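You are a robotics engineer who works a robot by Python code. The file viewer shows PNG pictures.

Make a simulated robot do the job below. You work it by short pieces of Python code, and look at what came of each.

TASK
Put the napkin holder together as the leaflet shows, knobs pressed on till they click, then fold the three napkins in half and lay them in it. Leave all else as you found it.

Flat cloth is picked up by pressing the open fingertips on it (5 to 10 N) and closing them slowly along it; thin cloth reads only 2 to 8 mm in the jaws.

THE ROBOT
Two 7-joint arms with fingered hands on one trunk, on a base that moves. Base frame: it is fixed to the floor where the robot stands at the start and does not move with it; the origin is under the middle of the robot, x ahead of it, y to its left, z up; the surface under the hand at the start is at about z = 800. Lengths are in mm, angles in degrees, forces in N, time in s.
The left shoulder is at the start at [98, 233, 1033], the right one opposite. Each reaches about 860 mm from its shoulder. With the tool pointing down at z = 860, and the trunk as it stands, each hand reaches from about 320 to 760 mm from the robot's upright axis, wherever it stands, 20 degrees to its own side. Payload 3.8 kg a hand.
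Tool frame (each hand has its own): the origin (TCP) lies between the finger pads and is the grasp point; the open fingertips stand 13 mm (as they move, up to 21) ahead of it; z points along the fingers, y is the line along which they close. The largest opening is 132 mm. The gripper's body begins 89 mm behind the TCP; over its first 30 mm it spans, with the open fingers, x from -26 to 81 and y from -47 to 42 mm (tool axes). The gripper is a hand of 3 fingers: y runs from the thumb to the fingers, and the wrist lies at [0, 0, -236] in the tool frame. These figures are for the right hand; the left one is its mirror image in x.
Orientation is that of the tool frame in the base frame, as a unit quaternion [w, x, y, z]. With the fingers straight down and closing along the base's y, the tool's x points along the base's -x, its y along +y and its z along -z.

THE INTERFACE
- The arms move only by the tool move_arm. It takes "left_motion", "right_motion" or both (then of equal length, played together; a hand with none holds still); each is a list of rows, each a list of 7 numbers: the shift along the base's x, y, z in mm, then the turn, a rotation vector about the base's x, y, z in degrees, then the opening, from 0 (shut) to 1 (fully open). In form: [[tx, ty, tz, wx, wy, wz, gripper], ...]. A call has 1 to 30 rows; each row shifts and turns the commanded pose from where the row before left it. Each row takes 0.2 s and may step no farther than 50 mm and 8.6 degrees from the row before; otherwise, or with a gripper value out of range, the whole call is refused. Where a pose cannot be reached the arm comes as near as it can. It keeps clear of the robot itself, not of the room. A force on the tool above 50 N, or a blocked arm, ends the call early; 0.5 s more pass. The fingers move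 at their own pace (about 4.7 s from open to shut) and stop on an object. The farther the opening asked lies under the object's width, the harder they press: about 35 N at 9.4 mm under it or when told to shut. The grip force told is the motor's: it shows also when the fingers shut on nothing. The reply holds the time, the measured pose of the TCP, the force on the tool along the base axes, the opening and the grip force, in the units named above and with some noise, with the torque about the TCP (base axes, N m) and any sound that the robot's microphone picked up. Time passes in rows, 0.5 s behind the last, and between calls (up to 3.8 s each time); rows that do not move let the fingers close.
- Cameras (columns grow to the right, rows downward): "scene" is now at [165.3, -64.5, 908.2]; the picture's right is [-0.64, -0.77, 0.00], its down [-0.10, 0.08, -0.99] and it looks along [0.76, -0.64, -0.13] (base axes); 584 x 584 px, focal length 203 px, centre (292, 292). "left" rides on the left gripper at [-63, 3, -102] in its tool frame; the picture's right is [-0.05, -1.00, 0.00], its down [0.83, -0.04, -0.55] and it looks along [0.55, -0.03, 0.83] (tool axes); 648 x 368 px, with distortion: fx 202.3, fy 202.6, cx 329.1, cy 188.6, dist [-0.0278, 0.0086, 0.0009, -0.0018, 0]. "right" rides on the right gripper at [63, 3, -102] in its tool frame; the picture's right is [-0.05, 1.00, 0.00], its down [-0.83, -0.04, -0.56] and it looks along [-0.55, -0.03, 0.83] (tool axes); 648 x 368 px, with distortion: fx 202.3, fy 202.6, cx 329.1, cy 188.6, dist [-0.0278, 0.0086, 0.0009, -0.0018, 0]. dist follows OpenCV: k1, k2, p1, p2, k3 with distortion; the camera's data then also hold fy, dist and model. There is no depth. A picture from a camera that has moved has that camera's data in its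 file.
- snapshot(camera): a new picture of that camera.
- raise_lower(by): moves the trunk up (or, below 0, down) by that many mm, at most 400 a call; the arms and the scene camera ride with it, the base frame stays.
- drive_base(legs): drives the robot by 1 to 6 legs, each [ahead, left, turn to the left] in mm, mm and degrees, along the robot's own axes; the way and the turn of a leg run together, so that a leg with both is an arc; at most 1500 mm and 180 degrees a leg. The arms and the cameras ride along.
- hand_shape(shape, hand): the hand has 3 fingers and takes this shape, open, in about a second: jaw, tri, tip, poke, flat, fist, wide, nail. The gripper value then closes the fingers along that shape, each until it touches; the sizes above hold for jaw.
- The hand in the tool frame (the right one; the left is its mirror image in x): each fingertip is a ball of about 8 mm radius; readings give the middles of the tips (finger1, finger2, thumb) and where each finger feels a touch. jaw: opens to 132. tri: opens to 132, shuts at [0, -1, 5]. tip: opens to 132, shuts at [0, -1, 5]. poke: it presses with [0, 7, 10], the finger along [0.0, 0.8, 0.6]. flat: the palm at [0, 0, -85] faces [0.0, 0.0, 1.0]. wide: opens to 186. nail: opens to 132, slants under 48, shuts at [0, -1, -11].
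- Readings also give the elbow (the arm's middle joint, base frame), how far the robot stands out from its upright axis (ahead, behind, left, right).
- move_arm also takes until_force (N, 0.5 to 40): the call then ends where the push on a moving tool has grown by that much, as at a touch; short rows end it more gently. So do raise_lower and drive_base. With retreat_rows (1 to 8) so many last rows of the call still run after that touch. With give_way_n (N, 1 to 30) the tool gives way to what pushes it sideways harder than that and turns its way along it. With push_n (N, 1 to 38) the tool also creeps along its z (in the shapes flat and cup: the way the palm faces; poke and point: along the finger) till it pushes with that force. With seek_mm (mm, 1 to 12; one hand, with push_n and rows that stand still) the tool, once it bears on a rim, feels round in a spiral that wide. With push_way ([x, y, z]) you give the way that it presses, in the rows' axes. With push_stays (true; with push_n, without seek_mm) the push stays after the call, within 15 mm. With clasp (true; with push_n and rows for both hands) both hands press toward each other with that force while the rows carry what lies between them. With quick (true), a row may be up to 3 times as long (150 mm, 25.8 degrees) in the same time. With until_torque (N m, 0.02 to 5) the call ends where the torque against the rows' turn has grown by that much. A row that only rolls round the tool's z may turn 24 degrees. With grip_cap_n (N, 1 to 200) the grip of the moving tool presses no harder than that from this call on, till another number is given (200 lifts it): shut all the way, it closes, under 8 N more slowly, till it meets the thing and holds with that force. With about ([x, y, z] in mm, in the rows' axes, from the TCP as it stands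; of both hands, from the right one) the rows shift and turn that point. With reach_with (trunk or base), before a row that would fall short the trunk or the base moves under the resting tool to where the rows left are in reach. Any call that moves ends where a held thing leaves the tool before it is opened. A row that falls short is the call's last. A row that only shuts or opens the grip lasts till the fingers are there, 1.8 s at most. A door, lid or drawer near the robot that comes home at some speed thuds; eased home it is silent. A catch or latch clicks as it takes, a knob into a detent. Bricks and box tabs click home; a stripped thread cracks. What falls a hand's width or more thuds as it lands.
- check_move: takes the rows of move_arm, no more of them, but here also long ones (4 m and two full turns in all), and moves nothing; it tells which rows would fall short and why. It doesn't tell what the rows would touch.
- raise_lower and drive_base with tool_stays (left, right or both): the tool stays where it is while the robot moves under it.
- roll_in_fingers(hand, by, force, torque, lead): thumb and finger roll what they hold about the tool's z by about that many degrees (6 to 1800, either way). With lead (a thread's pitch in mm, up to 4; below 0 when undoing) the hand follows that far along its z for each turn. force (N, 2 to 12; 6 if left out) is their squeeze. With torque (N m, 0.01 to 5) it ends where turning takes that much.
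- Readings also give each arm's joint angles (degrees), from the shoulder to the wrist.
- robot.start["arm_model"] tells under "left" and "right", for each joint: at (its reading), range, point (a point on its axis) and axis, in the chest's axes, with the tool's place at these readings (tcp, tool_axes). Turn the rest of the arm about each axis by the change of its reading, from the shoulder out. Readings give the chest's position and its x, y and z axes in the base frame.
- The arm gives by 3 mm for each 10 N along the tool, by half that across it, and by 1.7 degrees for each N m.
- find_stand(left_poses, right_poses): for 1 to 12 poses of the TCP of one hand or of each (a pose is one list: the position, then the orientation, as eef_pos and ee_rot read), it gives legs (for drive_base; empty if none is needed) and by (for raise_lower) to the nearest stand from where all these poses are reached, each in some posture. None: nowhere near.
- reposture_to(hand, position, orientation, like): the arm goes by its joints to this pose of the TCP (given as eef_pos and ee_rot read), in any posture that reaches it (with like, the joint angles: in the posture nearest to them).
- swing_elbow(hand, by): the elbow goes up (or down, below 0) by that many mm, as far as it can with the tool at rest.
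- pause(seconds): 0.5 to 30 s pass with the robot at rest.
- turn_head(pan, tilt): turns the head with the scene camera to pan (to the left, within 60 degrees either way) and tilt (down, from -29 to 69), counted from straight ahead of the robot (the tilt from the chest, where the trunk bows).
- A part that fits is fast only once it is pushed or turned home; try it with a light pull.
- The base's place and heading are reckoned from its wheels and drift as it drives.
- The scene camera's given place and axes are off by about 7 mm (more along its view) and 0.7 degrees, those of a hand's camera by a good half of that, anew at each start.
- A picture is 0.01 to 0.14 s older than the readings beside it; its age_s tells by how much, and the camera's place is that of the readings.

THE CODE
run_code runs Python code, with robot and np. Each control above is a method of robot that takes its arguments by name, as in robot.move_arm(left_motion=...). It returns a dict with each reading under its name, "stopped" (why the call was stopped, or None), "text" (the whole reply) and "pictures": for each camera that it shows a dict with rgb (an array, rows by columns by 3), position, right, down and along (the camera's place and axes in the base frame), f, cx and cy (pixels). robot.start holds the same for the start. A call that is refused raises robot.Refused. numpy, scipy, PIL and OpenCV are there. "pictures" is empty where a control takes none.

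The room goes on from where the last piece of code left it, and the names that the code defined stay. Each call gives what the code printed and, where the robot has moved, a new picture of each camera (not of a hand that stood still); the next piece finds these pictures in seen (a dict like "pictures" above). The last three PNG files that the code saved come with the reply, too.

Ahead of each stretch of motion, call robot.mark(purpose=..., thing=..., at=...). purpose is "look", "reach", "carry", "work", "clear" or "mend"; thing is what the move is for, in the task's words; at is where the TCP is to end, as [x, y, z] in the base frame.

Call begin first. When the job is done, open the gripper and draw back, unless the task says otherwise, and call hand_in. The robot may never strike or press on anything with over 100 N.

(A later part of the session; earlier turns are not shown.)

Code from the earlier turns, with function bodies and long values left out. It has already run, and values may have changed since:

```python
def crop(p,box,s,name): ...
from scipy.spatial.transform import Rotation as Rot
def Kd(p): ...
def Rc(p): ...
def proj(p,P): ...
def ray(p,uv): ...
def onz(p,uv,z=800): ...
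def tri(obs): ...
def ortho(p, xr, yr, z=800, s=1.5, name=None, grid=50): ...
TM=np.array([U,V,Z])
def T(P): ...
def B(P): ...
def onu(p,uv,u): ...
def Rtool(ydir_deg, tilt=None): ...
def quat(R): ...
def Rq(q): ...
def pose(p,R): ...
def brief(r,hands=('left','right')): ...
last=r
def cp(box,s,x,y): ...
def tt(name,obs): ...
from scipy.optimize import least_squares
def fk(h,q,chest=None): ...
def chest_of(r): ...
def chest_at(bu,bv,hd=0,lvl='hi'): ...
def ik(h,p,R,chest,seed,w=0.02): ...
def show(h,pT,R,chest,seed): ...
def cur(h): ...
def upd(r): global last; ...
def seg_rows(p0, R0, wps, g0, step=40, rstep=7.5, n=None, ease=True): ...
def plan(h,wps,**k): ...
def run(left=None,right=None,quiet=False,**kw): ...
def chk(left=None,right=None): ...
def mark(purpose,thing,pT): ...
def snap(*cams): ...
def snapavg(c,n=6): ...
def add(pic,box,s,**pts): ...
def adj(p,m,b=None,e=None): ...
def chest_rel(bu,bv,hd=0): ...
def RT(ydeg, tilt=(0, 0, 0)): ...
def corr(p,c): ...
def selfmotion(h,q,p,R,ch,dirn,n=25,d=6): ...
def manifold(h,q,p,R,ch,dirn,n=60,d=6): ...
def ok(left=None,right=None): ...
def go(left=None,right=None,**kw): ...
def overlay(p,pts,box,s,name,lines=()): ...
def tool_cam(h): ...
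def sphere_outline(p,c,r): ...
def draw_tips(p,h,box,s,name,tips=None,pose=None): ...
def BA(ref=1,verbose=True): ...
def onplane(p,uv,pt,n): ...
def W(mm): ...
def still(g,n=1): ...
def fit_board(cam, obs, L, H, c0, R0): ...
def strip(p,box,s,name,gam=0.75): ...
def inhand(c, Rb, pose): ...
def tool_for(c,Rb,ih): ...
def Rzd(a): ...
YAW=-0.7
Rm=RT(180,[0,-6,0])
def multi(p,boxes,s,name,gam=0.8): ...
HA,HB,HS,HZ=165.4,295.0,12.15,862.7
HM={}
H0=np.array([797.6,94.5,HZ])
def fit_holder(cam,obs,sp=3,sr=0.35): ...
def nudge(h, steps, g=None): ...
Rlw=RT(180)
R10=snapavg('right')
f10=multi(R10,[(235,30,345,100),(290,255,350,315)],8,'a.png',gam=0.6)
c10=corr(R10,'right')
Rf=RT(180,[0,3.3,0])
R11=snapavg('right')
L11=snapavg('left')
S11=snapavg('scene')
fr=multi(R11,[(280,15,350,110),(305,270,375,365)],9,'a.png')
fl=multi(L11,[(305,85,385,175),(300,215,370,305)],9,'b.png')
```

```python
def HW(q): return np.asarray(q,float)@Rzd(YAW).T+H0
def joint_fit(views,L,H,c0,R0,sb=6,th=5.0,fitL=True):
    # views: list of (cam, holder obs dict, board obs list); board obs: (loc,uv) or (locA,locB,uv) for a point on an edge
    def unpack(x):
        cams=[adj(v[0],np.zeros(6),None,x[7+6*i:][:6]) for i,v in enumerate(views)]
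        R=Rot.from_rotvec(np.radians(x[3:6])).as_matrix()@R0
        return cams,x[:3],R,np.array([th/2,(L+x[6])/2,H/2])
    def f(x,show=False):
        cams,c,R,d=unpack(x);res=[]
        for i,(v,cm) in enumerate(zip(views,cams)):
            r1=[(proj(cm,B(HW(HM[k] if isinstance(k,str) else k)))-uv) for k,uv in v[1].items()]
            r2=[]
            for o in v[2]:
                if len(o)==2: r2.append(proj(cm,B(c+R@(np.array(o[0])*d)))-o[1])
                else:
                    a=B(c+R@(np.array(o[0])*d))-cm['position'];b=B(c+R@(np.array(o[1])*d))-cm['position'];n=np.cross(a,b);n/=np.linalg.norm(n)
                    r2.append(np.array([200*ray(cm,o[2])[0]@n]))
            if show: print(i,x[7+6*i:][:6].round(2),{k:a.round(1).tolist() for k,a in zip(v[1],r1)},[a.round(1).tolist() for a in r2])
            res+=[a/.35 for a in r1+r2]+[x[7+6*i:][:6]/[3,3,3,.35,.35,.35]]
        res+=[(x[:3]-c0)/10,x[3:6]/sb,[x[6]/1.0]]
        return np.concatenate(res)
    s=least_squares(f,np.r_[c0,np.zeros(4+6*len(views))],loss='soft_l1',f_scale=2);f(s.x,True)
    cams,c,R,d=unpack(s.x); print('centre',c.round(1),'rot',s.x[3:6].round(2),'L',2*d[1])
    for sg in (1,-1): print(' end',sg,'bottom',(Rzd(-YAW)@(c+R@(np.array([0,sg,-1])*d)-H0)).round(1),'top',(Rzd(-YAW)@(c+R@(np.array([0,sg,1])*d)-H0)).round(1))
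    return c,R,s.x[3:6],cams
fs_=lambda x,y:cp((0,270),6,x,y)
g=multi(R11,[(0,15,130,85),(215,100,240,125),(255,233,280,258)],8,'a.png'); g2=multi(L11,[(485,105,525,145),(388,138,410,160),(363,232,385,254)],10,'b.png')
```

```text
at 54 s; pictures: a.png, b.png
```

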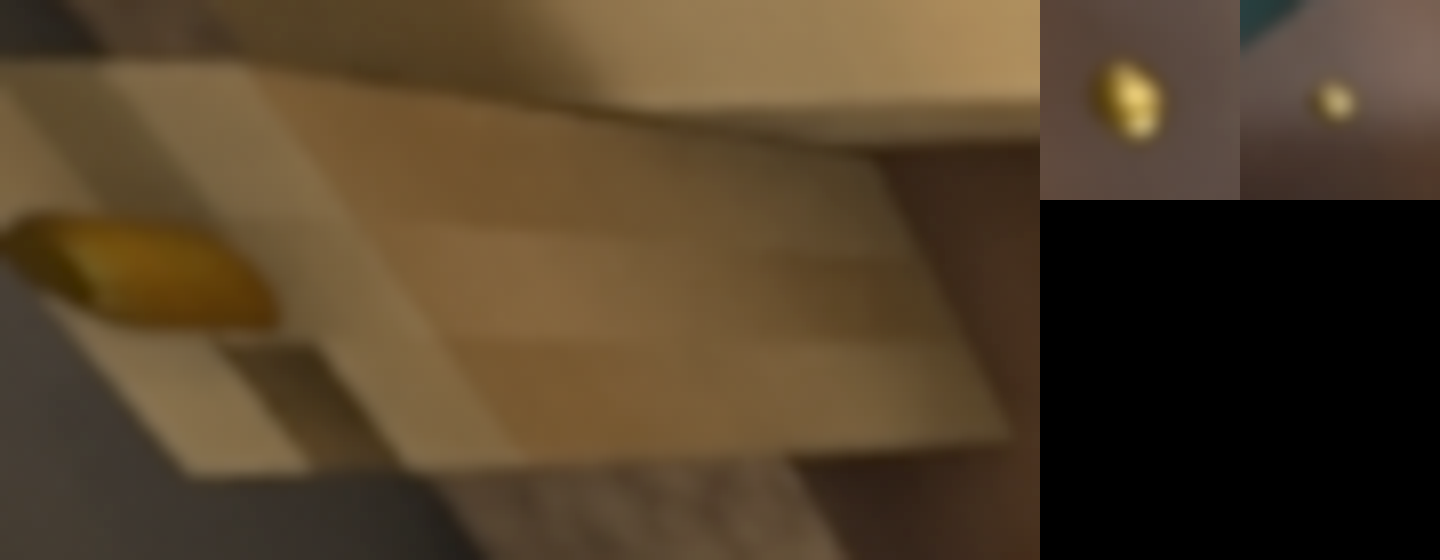

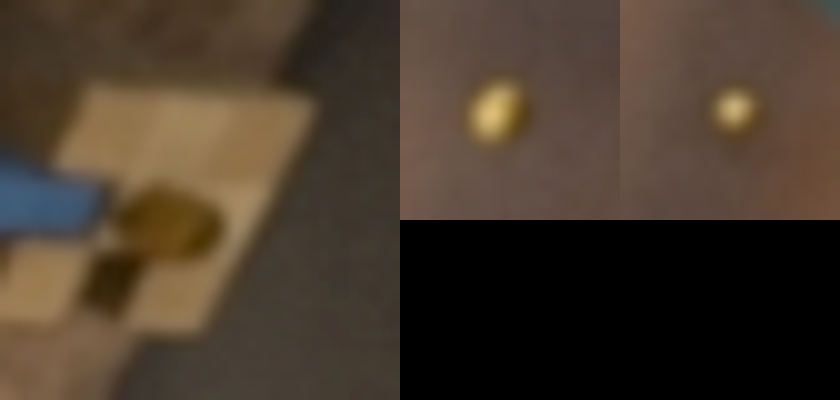

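```python
HM['FR_sb']=np.array([3.4,HS,0])
vR=(corr(R11,'right'),dict(FR_bl=fr(58,418),FR_sb=fr(180,413),FL_br=fr(732,167),FL_bl=fr(743,260),BR_fr=g(247,62),BR_fl=g(530,463),BR_bl=g(187,481),screwR=g(1130,100),screwL=g(1335,101)),
    [((0,-1,1),fr(284,130)),((0,1,1),fr(917,657))])
vL=(corr(L11,'left'),dict(FL_fl=fl(247,154),FL_bl=fl(476,175),FL_br=fl(447,404),FL_fr=fl(240,392),hS=fl(1167,639),BL_fl=g2(92,83),BL_bl=g2(321,97),BL_br=g2(202,333),screwL=g2(497,113),screwR=g2(735,110)),
    [((0,1,-1),fl(252,395)),((0,1,1),fl(266,548)),((0,1,1),(0,-1,1),fl(997,0)),((0,1,1),(0,-1,1),fl(975,560))])
vS=(corr(S11,'scene'),dict(FR_fl=fs_(1140,416),FR_fr=fs_(1242,419),FR_br=fs_(1283,367),FL_br=fs_(164,348),FL_fr=fs_(55,403),BR_fl=fs_(1361,158),BR_fr=fs_(1432,160),hS=fs_(1478,391),screwL=fs_(613,378)),
    [((-1,-1,1),fs_(1148,142)),((-1,-1,-1),fs_(1183,330)),((-1,1,-1),(-1,-1,-1),fs_(20,347)),((-1,1,1),(-1,-1,1),fs_(20,163))])
cB,RB,rot,cams=joint_fit([vR,vL,vS],286,47.5,np.array([795,240,908.]),Rzd(YAW))
```

```text
0 [-3.6   1.07 -0.53  0.08  0.46  0.02] {'FR_bl': [-0.1, 0.3], 'FR_sb': [-0.6, 0.3], 'FL_br': [-0.0, 0.6], 'FL_bl': [-0.0, -0.6], 'BR_fr': [-0.4, -0.2], 'BR_fl': [0.1, 0.1], 'BR_bl': [0.3, -1.1], 'screwR': [1.4, 1.5], 'screwL': [0.6, 0.6]} [[-0.0, -0.1], [0.2, -0.5]]
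1 [-1.16 -0.01  0.16  0.27  0.2  -0.07] {'FL_fl': [0.5, 1.5], 'FL_bl': [-0.6, 0.5], 'FL_br': [-0.1, -0.7], 'FL_fr': [0.0, -0.5], 'hS': [-0.3, 0.1], 'BL_fl': [0.2, 0.1], 'BL_bl': [0.2, 0.2], 'BL_br': [-0.1, -0.4], 'screwL': [-0.2, -0.5], 'screwR': [-0.2, 0.2]} [[0.1, -0.4], [-0.3, 0.2], [0.5], [0.1]]
2 [ 0.94 -1.43  2.89  0.33  0.37 -0.05] {'FR_fl': [0.8, 0.1], 'FR_fr': [0.5, -0.1], 'FR_br': [0.0, -0.4], 'FL_br': [1.0, 0.5], 'FL_fr': [-1.2, -0.1], 'BR_fl': [0.4, 0.4], 'BR_fr': [-0.5, 0.2], 'hS': [-0.3, 0.0], 'screwL': [0.1, 0.1]} [[-0.5, 0.1], [-0.2, 0.1], [0.4], [0.7]]
centre [791.1 239.3 906. ] rot [-0.93  0.92  0.95] L 286.482697217824
 end 1 bottom [-11.  287.6  17.2] top [-10.3 288.4  64.7]
 end -1 bottom [-6.2  1.2 21.9] top [-5.5  2.  69.4]
at 54 s; pictures: none, as the robot has not moved
```

```python
def delta_pose(h,c,R,c1,R1):
    p,Rt=cur(h); dR=TM.T@R1@R.T@TM
    return (B(c1)+dR@(p-B(c)))@TM.T, dR@Rt
cT=HW([0,HB/2,23.75+13])
p1,R1=delta_pose('right',cB,RB,cT,Rzd(YAW)); print(p1)
rows=plan('right',[(p1,R1,0)],n=2)
chk(right=rows+nudge('right',[(0,0,-30),(0,0,-35)]))
mark('work','side board',p1+[0,0,-64])
r=run(right=rows+nudge('right',[(0,0,-2)]))
R12=snapavg('right');L12=snapavg('left');S12=snapavg('scene')
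fr=multi(R12,[(280,10,350,105),(305,270,375,365)],9,'a.png'); fl=multi(L12,[(305,85,385,175),(300,215,370,305)],9,'b.png'); crop(S12,(0,270,260,385),6,'c.png')
```

```text
[803.83412837 169.15855937 913.55708747]
every row is in reach
right fingertips at the last pose, as now bent (base frame): [[800.0, -130.0, 845.0], [809.0, -108.0, 846.0], [819.0, -125.0, 846.0]]
t 54.8 stopped None base [292.0, -152.1, -20.5] chest [302.0, -153.4, 1147.2] out [540.0, 280.0, 600.0, 320.0] travel [-443.0, 39.0]
right T [804.2 168.5 912.2] F [-0.   0.1 -0.8] tq [-0.05, 0.01, -0.01] w 4.0 g 29.6 j [112.5, -9.5, -66.1, 27.7, -94.7, 91.0, 60.8] el [ 639.2  -77.5 1149.1]
  > right_touch: [[11.2, 3.7, 3.9], [-11.6, 3.4, 3.7], [0.4, -2.3, 3.1]]
  > right joints allow a turn about the tool's z of: [110.0, -230.0]
at 55 s; pictures: scene, right, a.png, b.png, c.png
```

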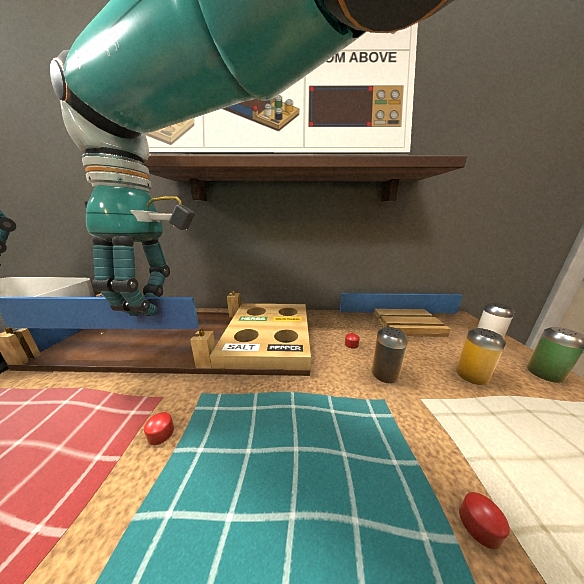

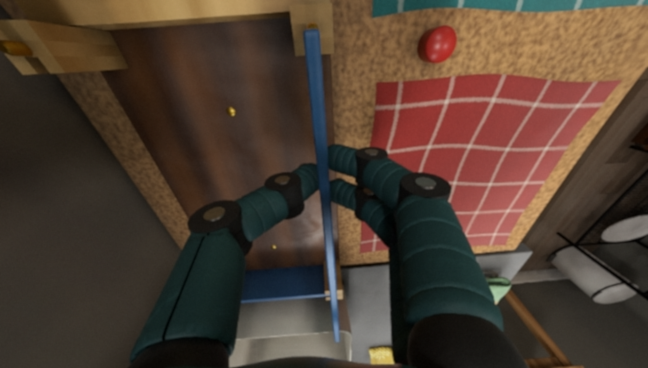

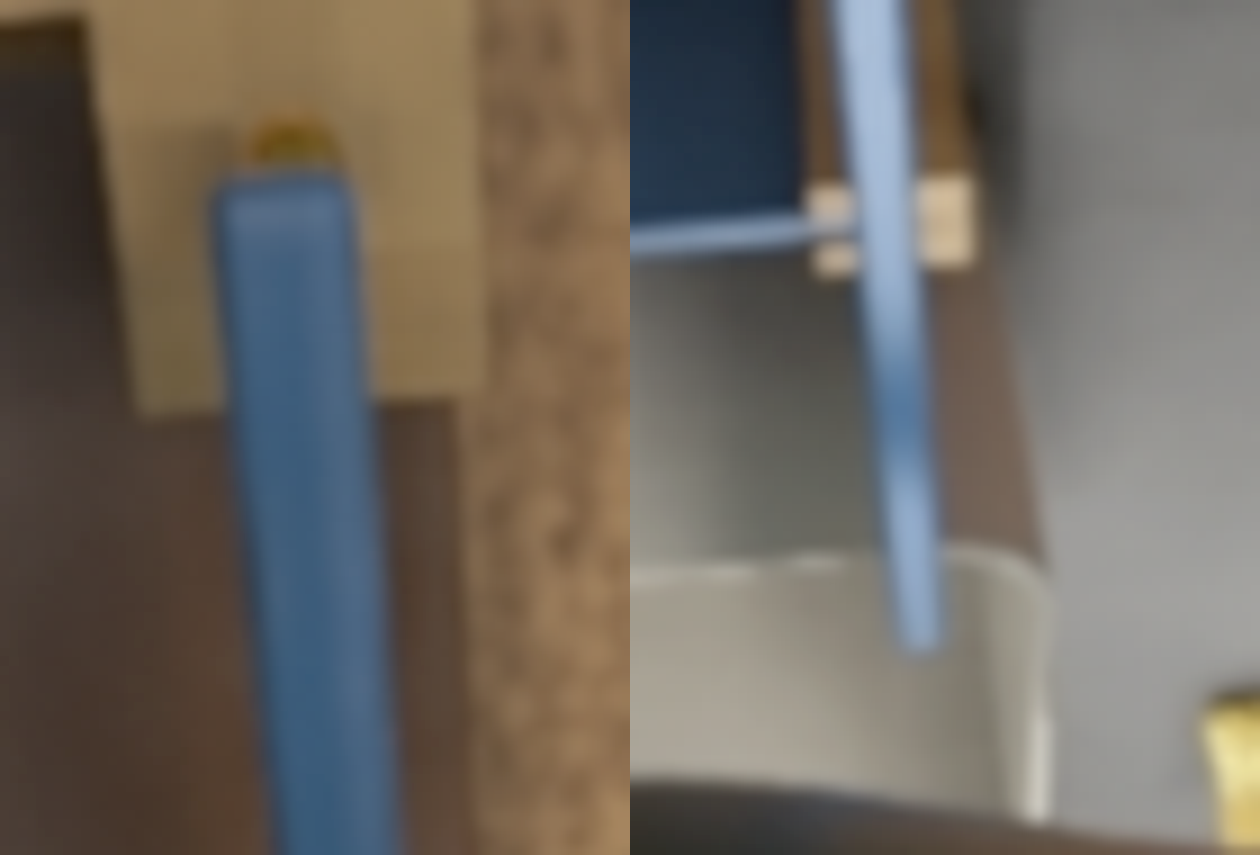

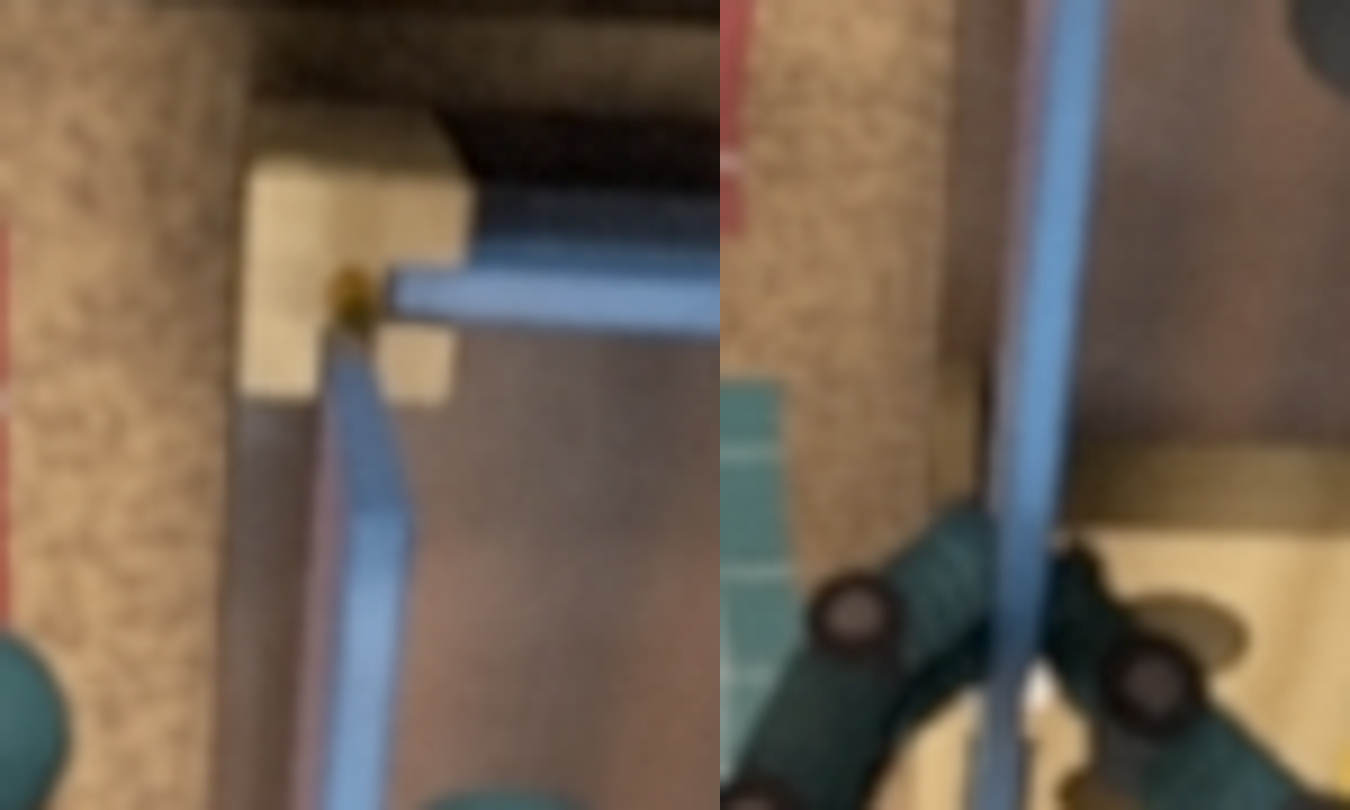

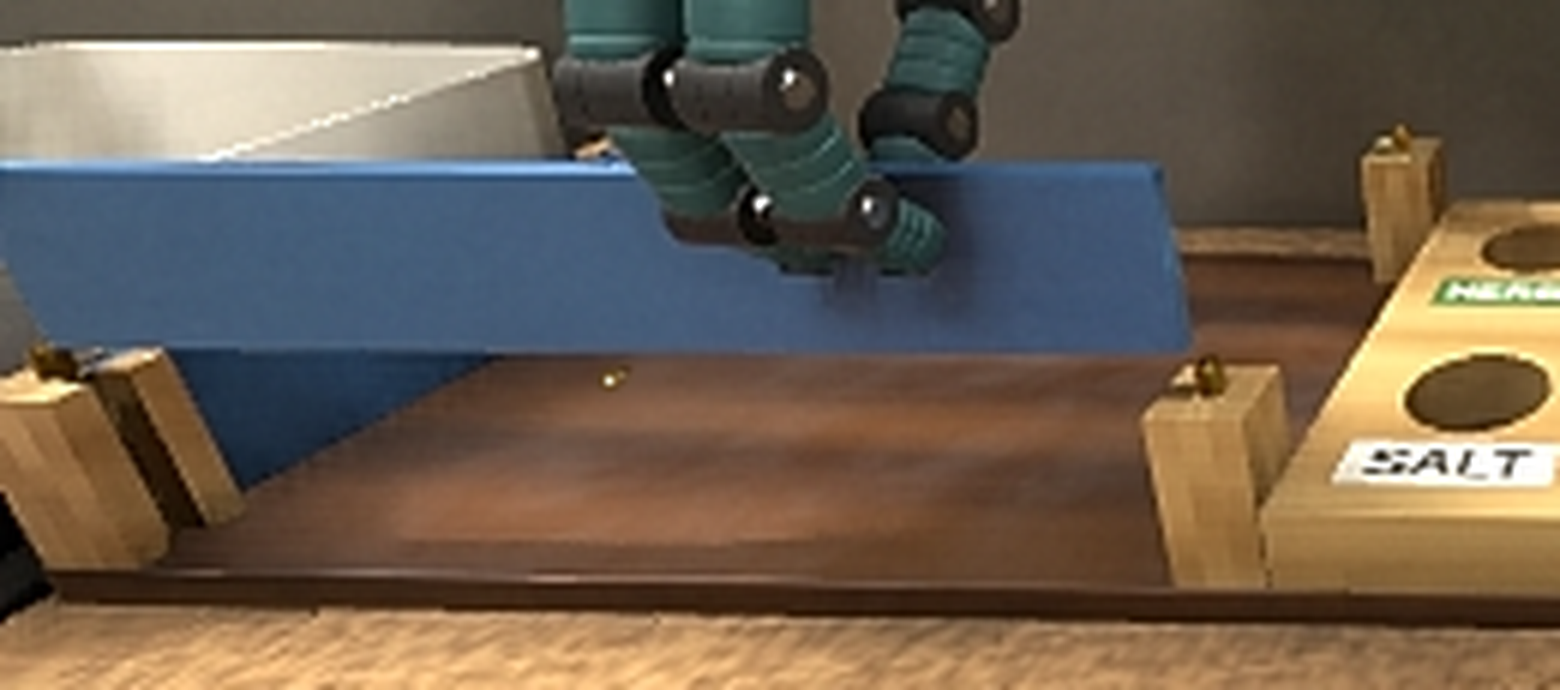

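```python
vR=(corr(R12,'right'),dict(FR_bl=fr(137,418),FR_fl=fr(490,392),FL_br=fr(806,187),FL_bl=fr(815,278),FL_fr=fr(974,175),FL_fl=fr(976,267),screwR=(231.6,111.2),screwL=(274.2,246.3)),
    [((0,-1,1),fr(283,175)),((0,1,1),fr(921,656))])
vL=(corr(L12,'left'),vL[1],[((0,1,-1),fl(349,338)),((0,1,1),fl(382,510)),((0,1,1),(0,-1,1),fl(1083,0)),((0,1,1),(0,-1,1),fl(1022,560))])
vS=(corr(S12,'scene'),vS[1],[((-1,-1,1),fs_(1160,172)),((-1,-1,-1),fs_(1192,352)),((-1,1,-1),(-1,-1,-1),fs_(250,350)),((-1,1,1),(-1,-1,1),fs_(20,175)),((-1,1,1),(-1,1,-1),fs_(15,290))])
cB,RB,rot,cams=joint_fit([vR,vL,vS],286.4,47.5,cT,Rzd(YAW))
```

```text
0 [-4.27  0.59 -3.37  0.53  0.05  0.05] {'FR_bl': [-0.1, -0.3], 'FR_fl': [0.1, 0.1], 'FL_br': [0.2, 0.7], 'FL_bl': [0.3, -0.6], 'FL_fr': [-0.9, 0.5], 'FL_fl': [-0.9, -0.8], 'screwR': [0.5, 1.0], 'screwL': [0.0, 0.4]} [[-0.1, -0.1], [0.2, -0.2]]
1 [-1.59  0.07 -0.62  0.1   0.07 -0.08] {'FL_fl': [0.4, 1.6], 'FL_bl': [-0.5, 0.6], 'FL_br': [-0.0, -0.6], 'FL_fr': [-0.0, -0.4], 'hS': [-0.4, -0.0], 'BL_fl': [0.4, 0.1], 'BL_bl': [0.2, 0.2], 'BL_br': [-0.1, -0.4], 'screwL': [-0.3, -0.6], 'screwR': [-0.3, 0.1]} [[0.1, 1.5], [-0.1, -0.7], [-0.1], [0.5]]
2 [ 1.05 -1.69  2.23  0.35  0.29 -0.04] {'FR_fl': [0.8, 0.1], 'FR_fr': [0.5, -0.2], 'FR_br': [0.1, -0.5], 'FL_br': [1.0, 0.4], 'FL_fr': [-1.3, -0.1], 'BR_fl': [0.5, 0.4], 'BR_fr': [-0.4, 0.1], 'hS': [-0.2, -0.0], 'screwL': [0.1, 0.1]} [[-0.6, 0.2], [-0.4, 0.2], [0.4], [0.7], [-0.0]]
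centre [799.3 241.8 897.7] rot [-0.2   0.38  0.09] L 287.07653733029747
 end 1 bottom [ -0.5 290.8  10.7] top [-1.000e-01  2.909e+02  5.820e+01]
 end -1 bottom [-0.   3.7 11.8] top [ 0.3  3.9 59.3]
at 55 s; pictures: none, as the robot has not moved
```

```python
r=run(right=nudge('right',[(0.2,0.4,-3,0.1,-0.2,-0.05)]+[(0,0,-3)]*5+[(0,0,-5)]*10),until_force=2.5)
```

```text
t 58.6 stopped stopped in row 16 (right hand): the force on the tool changed by as much as was asked; the commanded pose now lies on the row's line, as far along as the tool got base [292.0, -152.1, -20.5] chest [301.7, -153.2, 1147.2] out [540.0, 280.0, 600.0, 320.0] travel [-443.0, 39.0]
right T [804.  168.8 851. ] F [-0.3  0.5  0.5] tq [-0.07, 0.01, 0.0] w 3.8 g 30.4 j [108.1, -14.4, -68.8, 19.9, -96.2, 85.4, 56.6] el [ 624.2  -63.  1118.9]
  > right_touch: [[10.8, 4.7, 4.2], [-12.0, 4.1, 3.5], [0.7, -2.0, 2.4]]
  > right joints allow a turn about the tool's z of: [110.0, -230.0]
  > stopped in row 16 (right hand): the force on the tool changed by as much as was asked; the commanded pose now lies on the row's line, as far along as the tool got
at 59 s; pictures: scene, right
```

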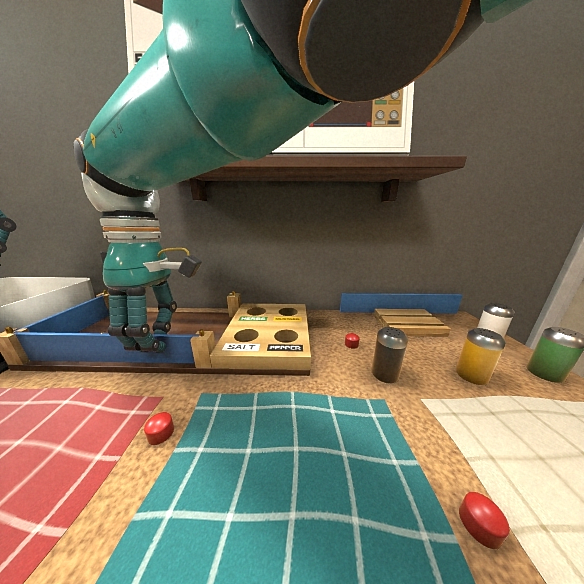

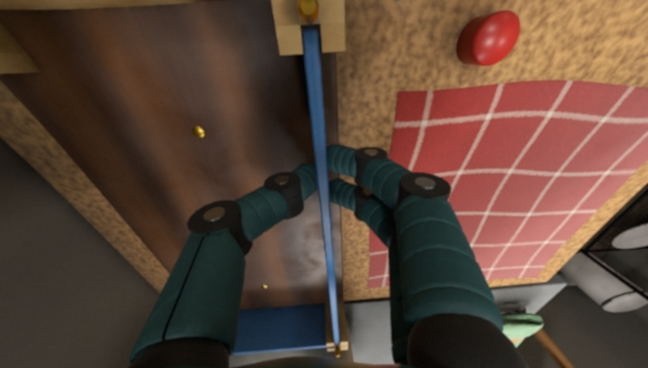

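```python
mark('clear','side board',[803,165,900])
r=run(right=still(W(15.5),2),quiet=True)
Rk=RT(180,[0,-30,0])
mark('reach','side board',[988,-368,849])
rows=plan('right',[([803,165,885],None,W(15.5)),([795,100,935],RT(180),W(15.5)),([790,-180,945],RT(180,[0,-10,0]),W(15.5)),([860,-355,945],RT(180,[0,-22,0]),W(15.5)),([960,-368,920],Rk,W(15.5)),([982,-368,892],Rk,W(15.5))],step=42)
print(len(rows)); r=go(right=rows); print(r['right_fingertips'])
R13=snapavg('right'); strip(R13,(150,20,450,368),4,'a.png',gam=0.55)
```

```text
19
t 64.4 stopped None base [292.0, -152.1, -20.5] chest [301.6, -153.2, 1147.9] out [690.0, 280.0, 600.0, 540.0] travel [-443.0, 39.0]
right T [ 983.  -367.7  891.9] F [-0.3 -1.1  1.2] tq [0.15, -0.01, 0.08] w 17.5 g 0.0 j [78.1, 67.7, -61.4, 84.7, -112.6, 61.2, 40.1] el [ 603.5 -508.  1123. ]
  > right joints allow a turn about the tool's z of: [170.0, -210.0]
[[12.0, 14.6, 4.7], [-12.0, 15.8, 5.3], [-0.3, -16.8, 3.6]]
at 64 s; pictures: scene, right, a.png
```

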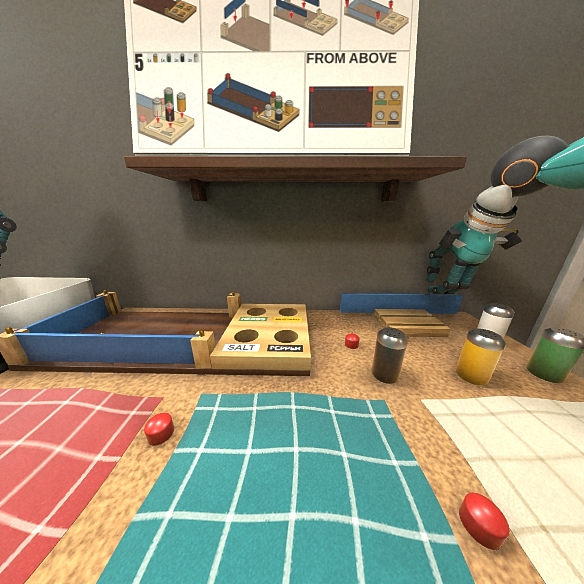

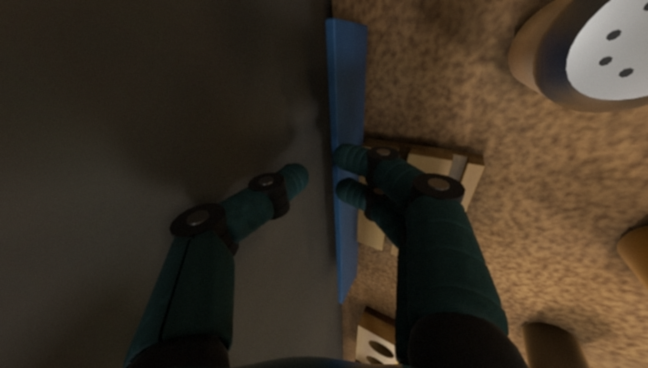

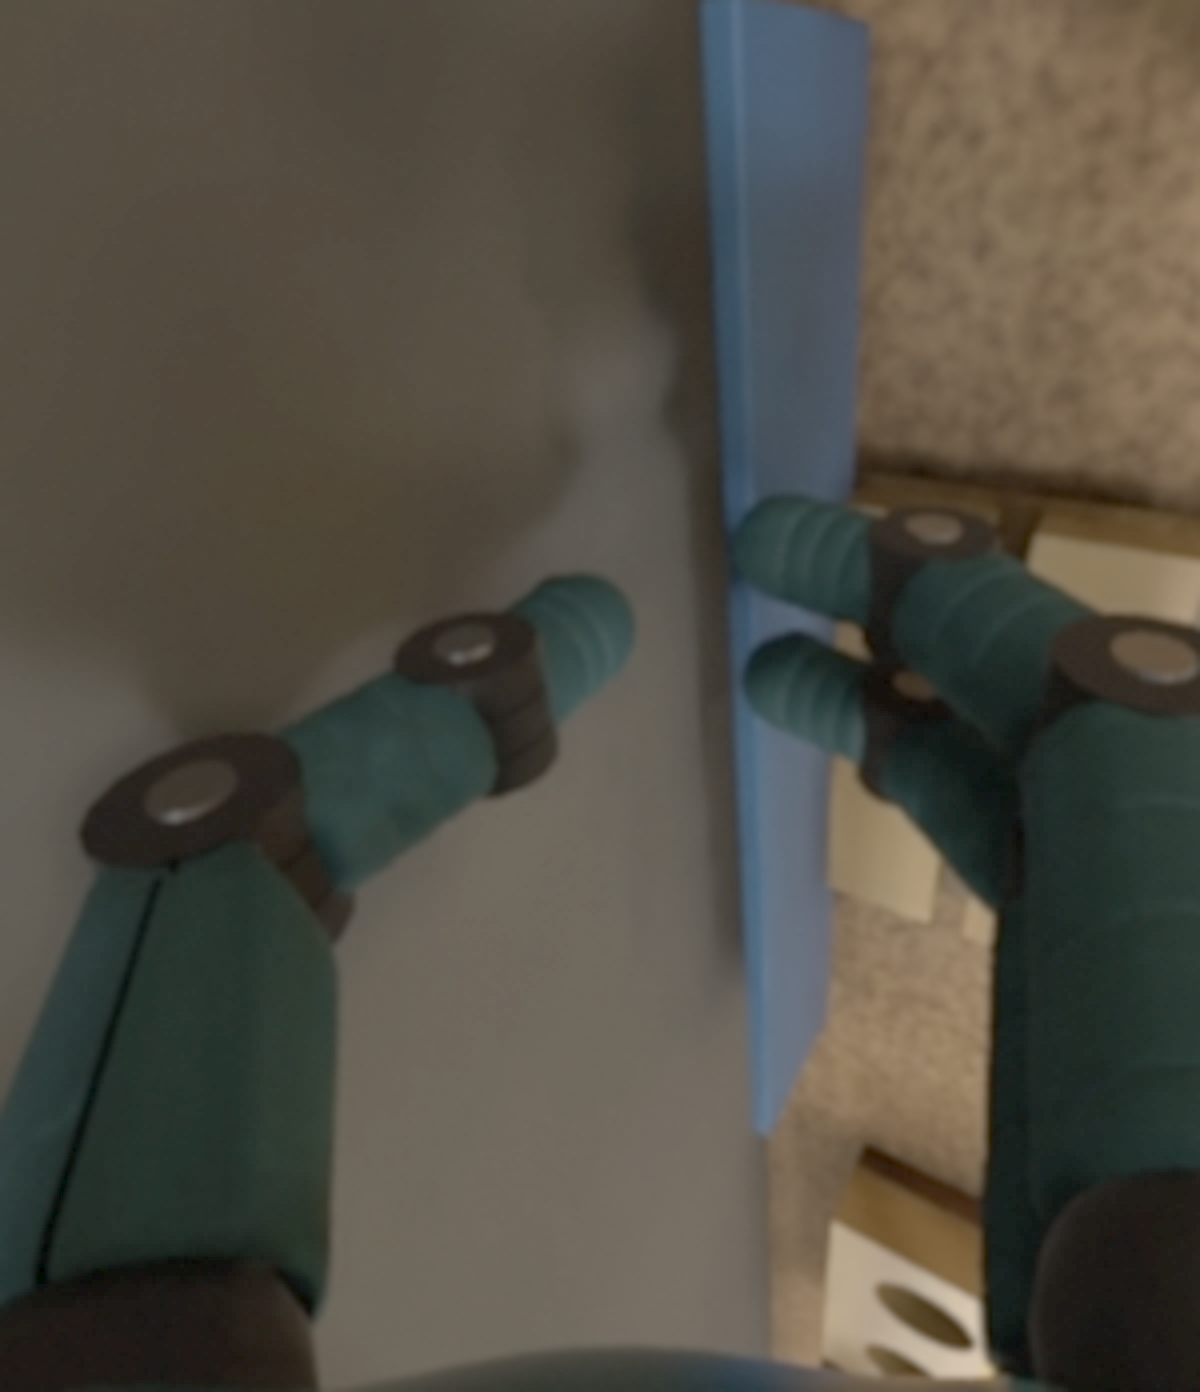

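```python
c13=corr(R13,'right');b_=(150,20)
for z in (857,859,861): print(z,T(onz(c13,[cp(b_,4,*q) for q in [(703,3),(742,0),(756,1136),(772,1134)]],z)).tolist(),T(onz(c13,cp(b_,4,868,25),z-47.5)),T(onz(c13,cp(b_,4,828,1020),z-47.5)))
p,R=cur('right'); print([T(p+R@np.array(t)) for t in last['right_fingertips']])
```

```text
857 [[994.6, -445.7, 857.0], [988.7, -445.4, 857.0], [996.4, -154.4, 857.0], [990.4, -161.2, 857.0]] [ 989.1 -446.1  809.5] [ 991.1 -159.1  809.5]
859 [[993.5, -445.4, 859.0], [987.6, -445.1, 859.0], [995.2, -159.0, 859.0], [989.3, -165.6, 859.0]] [ 988.3 -445.8  811.5] [ 990.3 -162.3  811.5]
861 [[992.3, -445.1, 861.0], [986.6, -444.8, 861.0], [994.1, -163.5, 861.0], [988.2, -170.0, 861.0]] [ 987.5 -445.6  813.5] [ 989.6 -165.5  813.5]
[array([ 972.5, -379.5,  880.5]), array([ 972.1, -355.5,  879.5]), array([ 999.4, -367.6,  897.1])]
at 64 s; pictures: none, as the robot has not moved
```

```python
p,R=cur('right');pT=p@TM.T
r=run(right=nudge('right',[(987.7-pT[0],0,-12),(0,0,-10),(0,0,-8),(0,0,-7),(0,0,849-pT[2]+37)]),until_force=3)
if not r['stopped']:
    r=run(right=still(0,4),grip_cap_n=18); print(r['right_fingertips'])
```

```text
t 66.5 stopped None base [292.0, -152.1, -20.5] chest [301.8, -153.3, 1147.9] out [700.0, 280.0, 600.0, 530.0] travel [-443.0, 39.0]
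right T [ 987.1 -368.2  848.3] F [-0.  -1.4  0.8] tq [0.22, -0.02, 0.11] w 17.5 g 0.0 j [75.0, 64.6, -62.5, 81.2, -115.5, 57.0, 40.1] el [ 606.  -500.8 1101.9]
  > right joints allow a turn about the tool's z of: [170.0, -220.0]
t 68.3 stopped None base [292.0, -152.1, -20.5] chest [301.6, -153.2, 1147.9] out [700.0, 280.0, 600.0, 530.0] travel [-443.0, 39.0]
right T [ 986.5 -367.9  848.5] F [-2.9 -1.3  0.6] tq [0.25, 0.06, 0.13] w 6.8 g 18.3 j [75.0, 64.7, -62.5, 81.6, -115.6, 57.0, 40.3] el [ 606.5 -501.8 1102.2]
  > left_mean force: [0.32, -0.11, -0.08]
  > right_mean force: [-1.74, -0.74, 0.91]
  > right_touch: [[10.3, 4.7, 5.2], [-12.3, 5.4, 7.4], [-0.8, -3.6, 1.2]]
  > right joints allow a turn about the tool's z of: [170.0, -220.0]
[[11.1, 10.6, 4.3], [-11.8, 10.2, 4.8], [-0.2, -9.0, 3.1]]
at 68 s; pictures: scene, right
```

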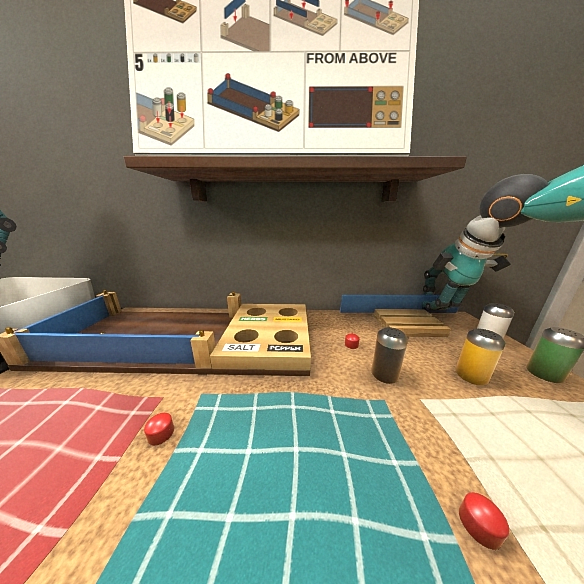

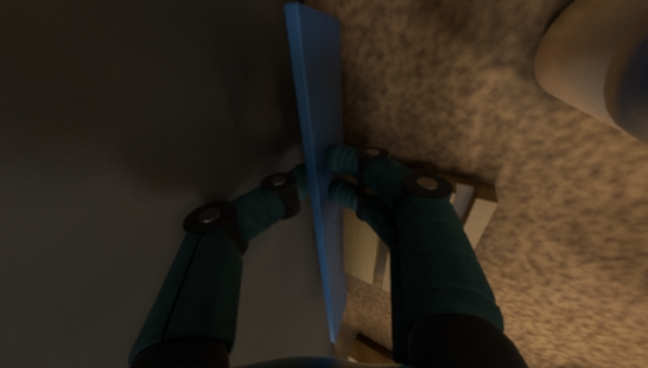

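```python
mark('carry','side board',[960,-368,895])
r=run(right=nudge('right',[(-1.5,0,5),(-1,0,6),(-1,0,8),(-6,0,12),(-14,0,14)]),until_force=8)
R14=snapavg('right'); strip(R14,(230,0,420,368),3.5,'a.png',gam=0.55)
```

```text
t 70.9 stopped None base [292.0, -152.1, -20.5] chest [301.8, -153.3, 1147.9] out [670.0, 280.0, 600.0, 550.0] travel [-443.0, 39.0]
right T [ 963.7 -367.9  894.6] F [-0.  -1.3  0.6] tq [0.19, 0.03, 0.1] w 5.9 g 18.1 j [76.2, 70.7, -60.4, 90.7, -114.0, 61.7, 43.3] el [ 590.1 -520.9 1126.1]
  > right_touch: [[11.1, 3.3, 4.2], [-12.7, 4.6, 5.9], [-0.1, -1.8, 0.9]]
  > right joints allow a turn about the tool's z of: [170.0, -220.0]
at 71 s; pictures: scene, right, a.png
```

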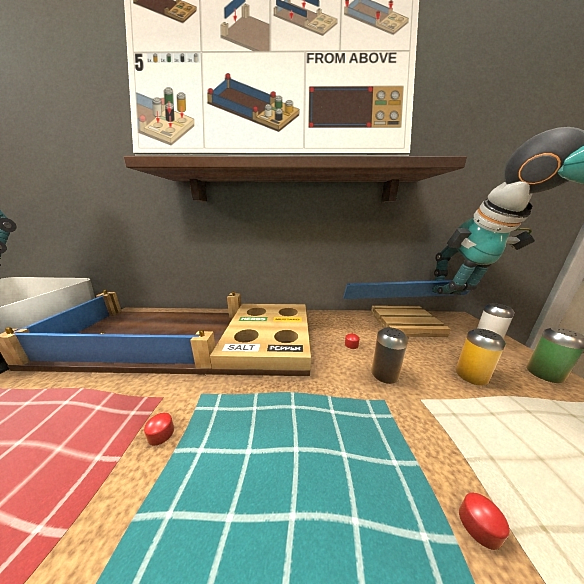

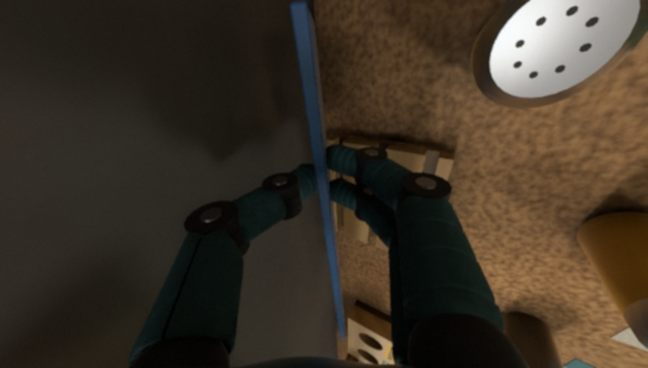

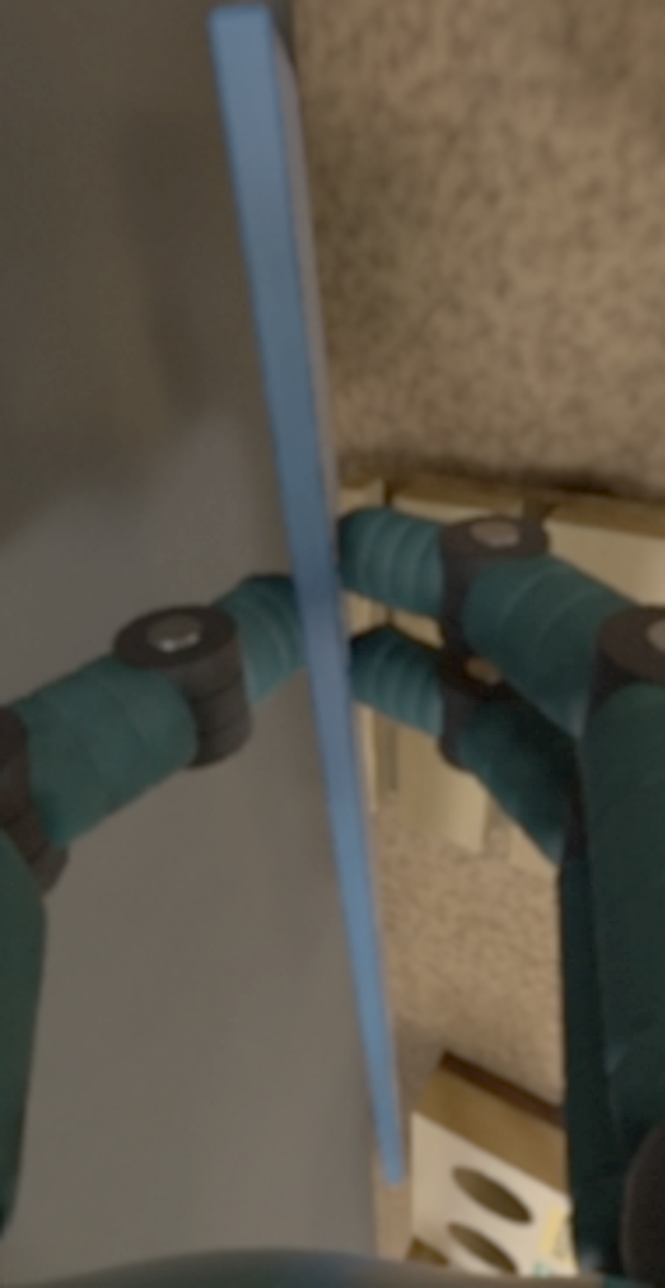

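```python
Rh=RT(180,[1.5,-2,0]); HO=np.array([745,50,955.])
mark('carry','side board',HO)
rr=plan('right',[([930,-368,935],RT(180,[0,-25,0]),0),([830,-350,955],RT(180,[0,-12,0]),0),([750,-200,958],Rh,0),(HO,Rh,0)],step=42)
rl=plan('left',[([770,330,1000],Rlw,W(20)),(HO+[0,146,45],Rlw,W(20))],n=len(rr))
r=go(left=rl,right=rr,grip_cap_n=30)
L15=snapavg('left');R15=snapavg('right');S15=snapavg('scene')
fl=multi(L15,[(290,15,370,115),(290,240,370,340)],8,'a.png'); crop(S15,(0,255,260,355),6,'b.png')
```

```text
t 74.4 stopped None base [292.0, -152.1, -20.5] chest [302.0, -153.5, 1147.2] out [480.0, 280.0, 550.0, 300.0] travel [-443.0, 39.0]
left T [ 745.   195.9 1000.2] F [ 0.4  0.4 -0.3] tq [-0.04, 0.09, -0.01] w 19.6 g 0.0 j [101.7, 79.6, -70.5, 117.8, -76.4, 90.4, 61.3] el [ 579.4  444.2 1228.1]
right T [744.6  50.5 954.1] F [ 0.2  0.2 -0.6] tq [-0.06, 0.07, -0.01] w 6.1 g 30.1 j [105.1, 23.0, -67.3, 91.0, -92.8, 94.6, 89.9] el [ 704.1 -251.7 1159. ]
  > right_touch: [[10.8, 3.1, 4.8], [-12.4, 4.4, 3.6], [-0.2, -2.5, 2.2]]
  > left joints allow a turn about the tool's z of: [230.0, -110.0]
  > right joints allow a turn about the tool's z of: [80.0, -260.0]
at 74 s; pictures: scene, right, left, a.png, b.png
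```

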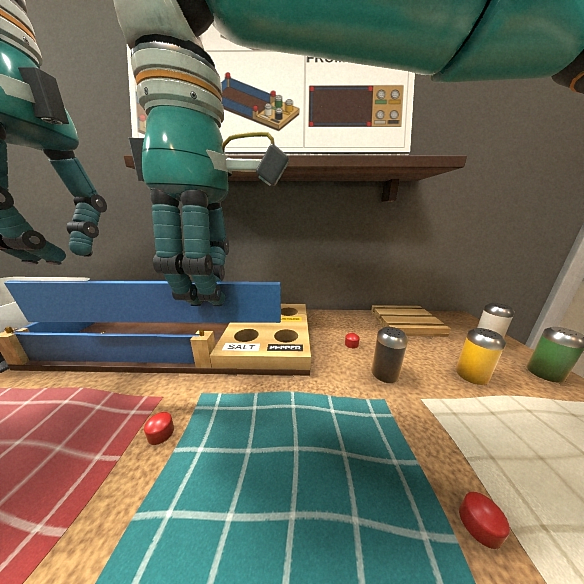

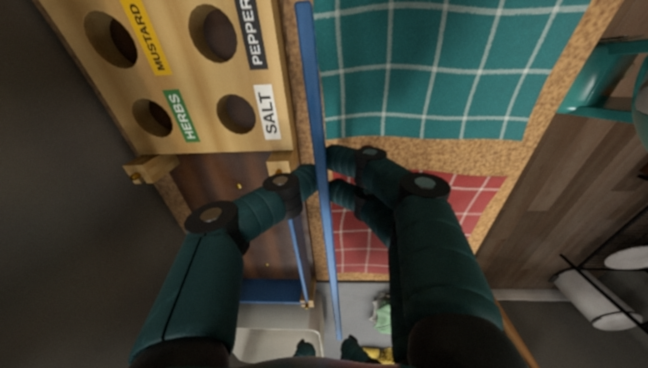

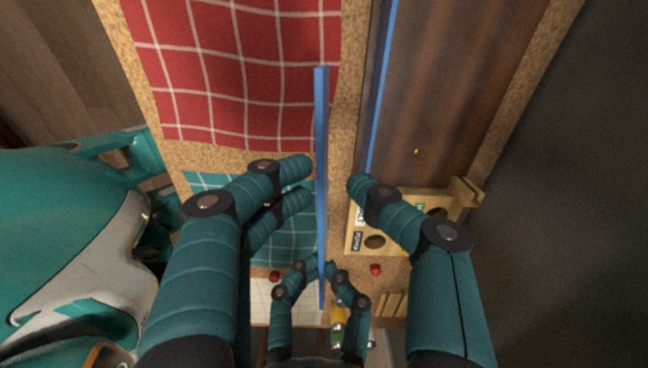

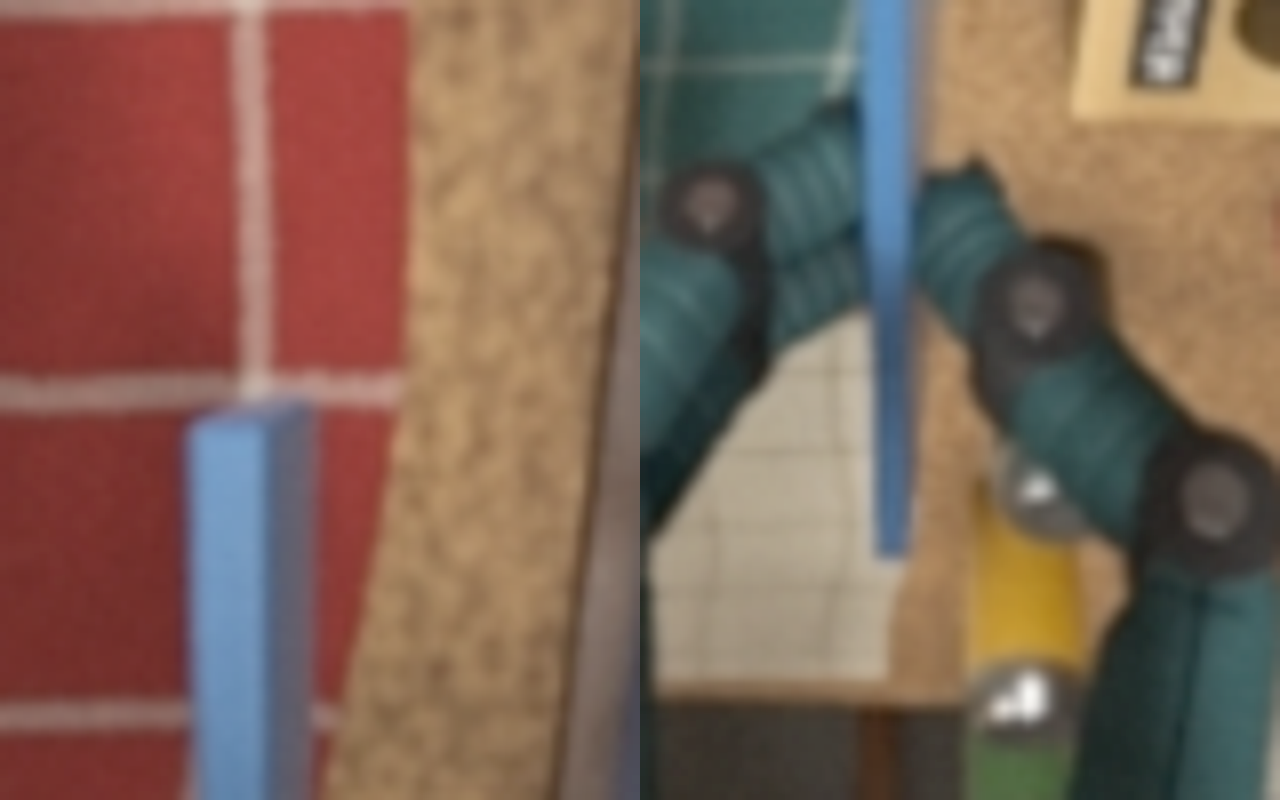

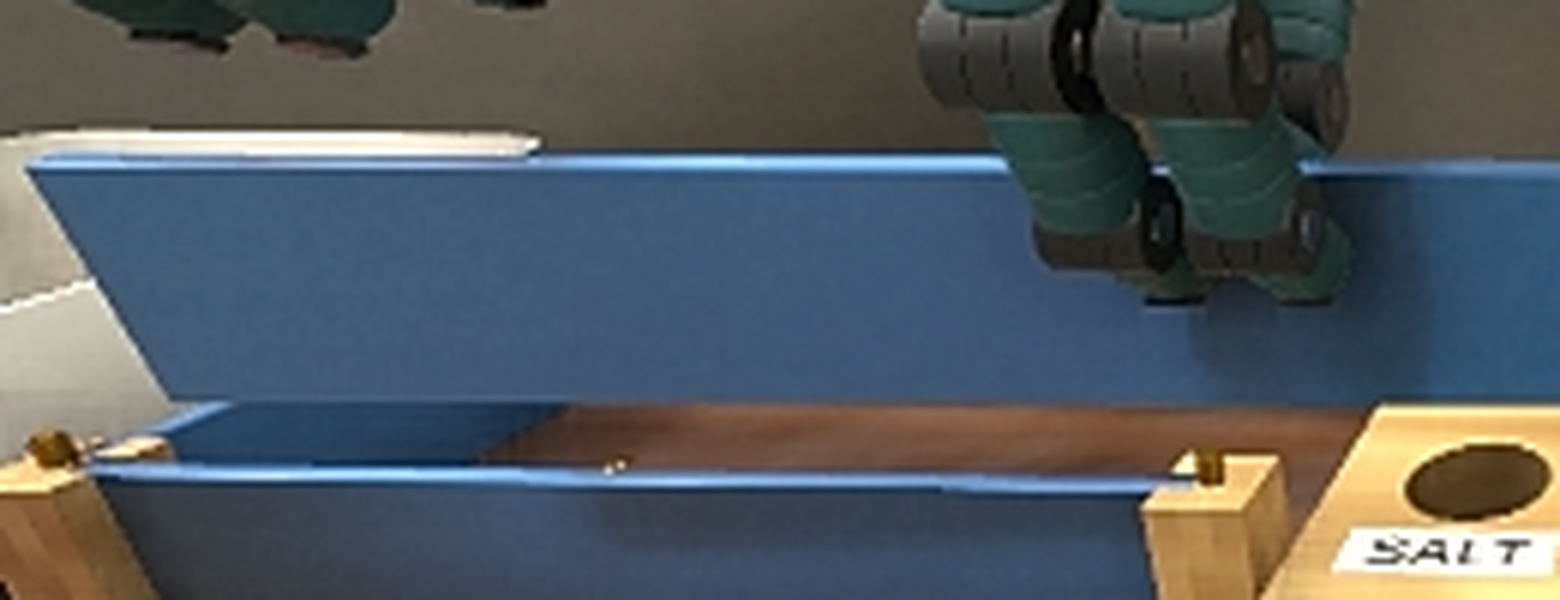

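```python
o=fit_board(corr(L15,'left'),[((-2.5,1,1),fl(188,430)),((2.5,1,1),fl(268,426)),((2.5,1,-1),fl(316,402)),((0,-1,1),fl(893,560))],286.5,47.5,np.array([743,115,941.]),Rzd(YAW))
print(o[0].round(1),o[2],o[3]); 
for y in (143,75,-143): print((o[0]+o[1]@np.array([0,y,23.75])).round(1))
print(T(cur('left')[1].T*100))
```

```text
[741.7 113.6 939.9] [ 0.31 -4.69  1.83] [ 0.8 -0.3 -0.7  0.4 -0.  -0.2  0.   0.1]
[736.9 256.4 964.3]
[738.3 188.5 964. ]
[742.6 -29.5 962.9]
[[  -1.  -100.    -0.3]
 [-100.     1.     0.1]
 [  -0.     0.3 -100. ]]
at 74 s; pictures: none, as the robot has not moved
```

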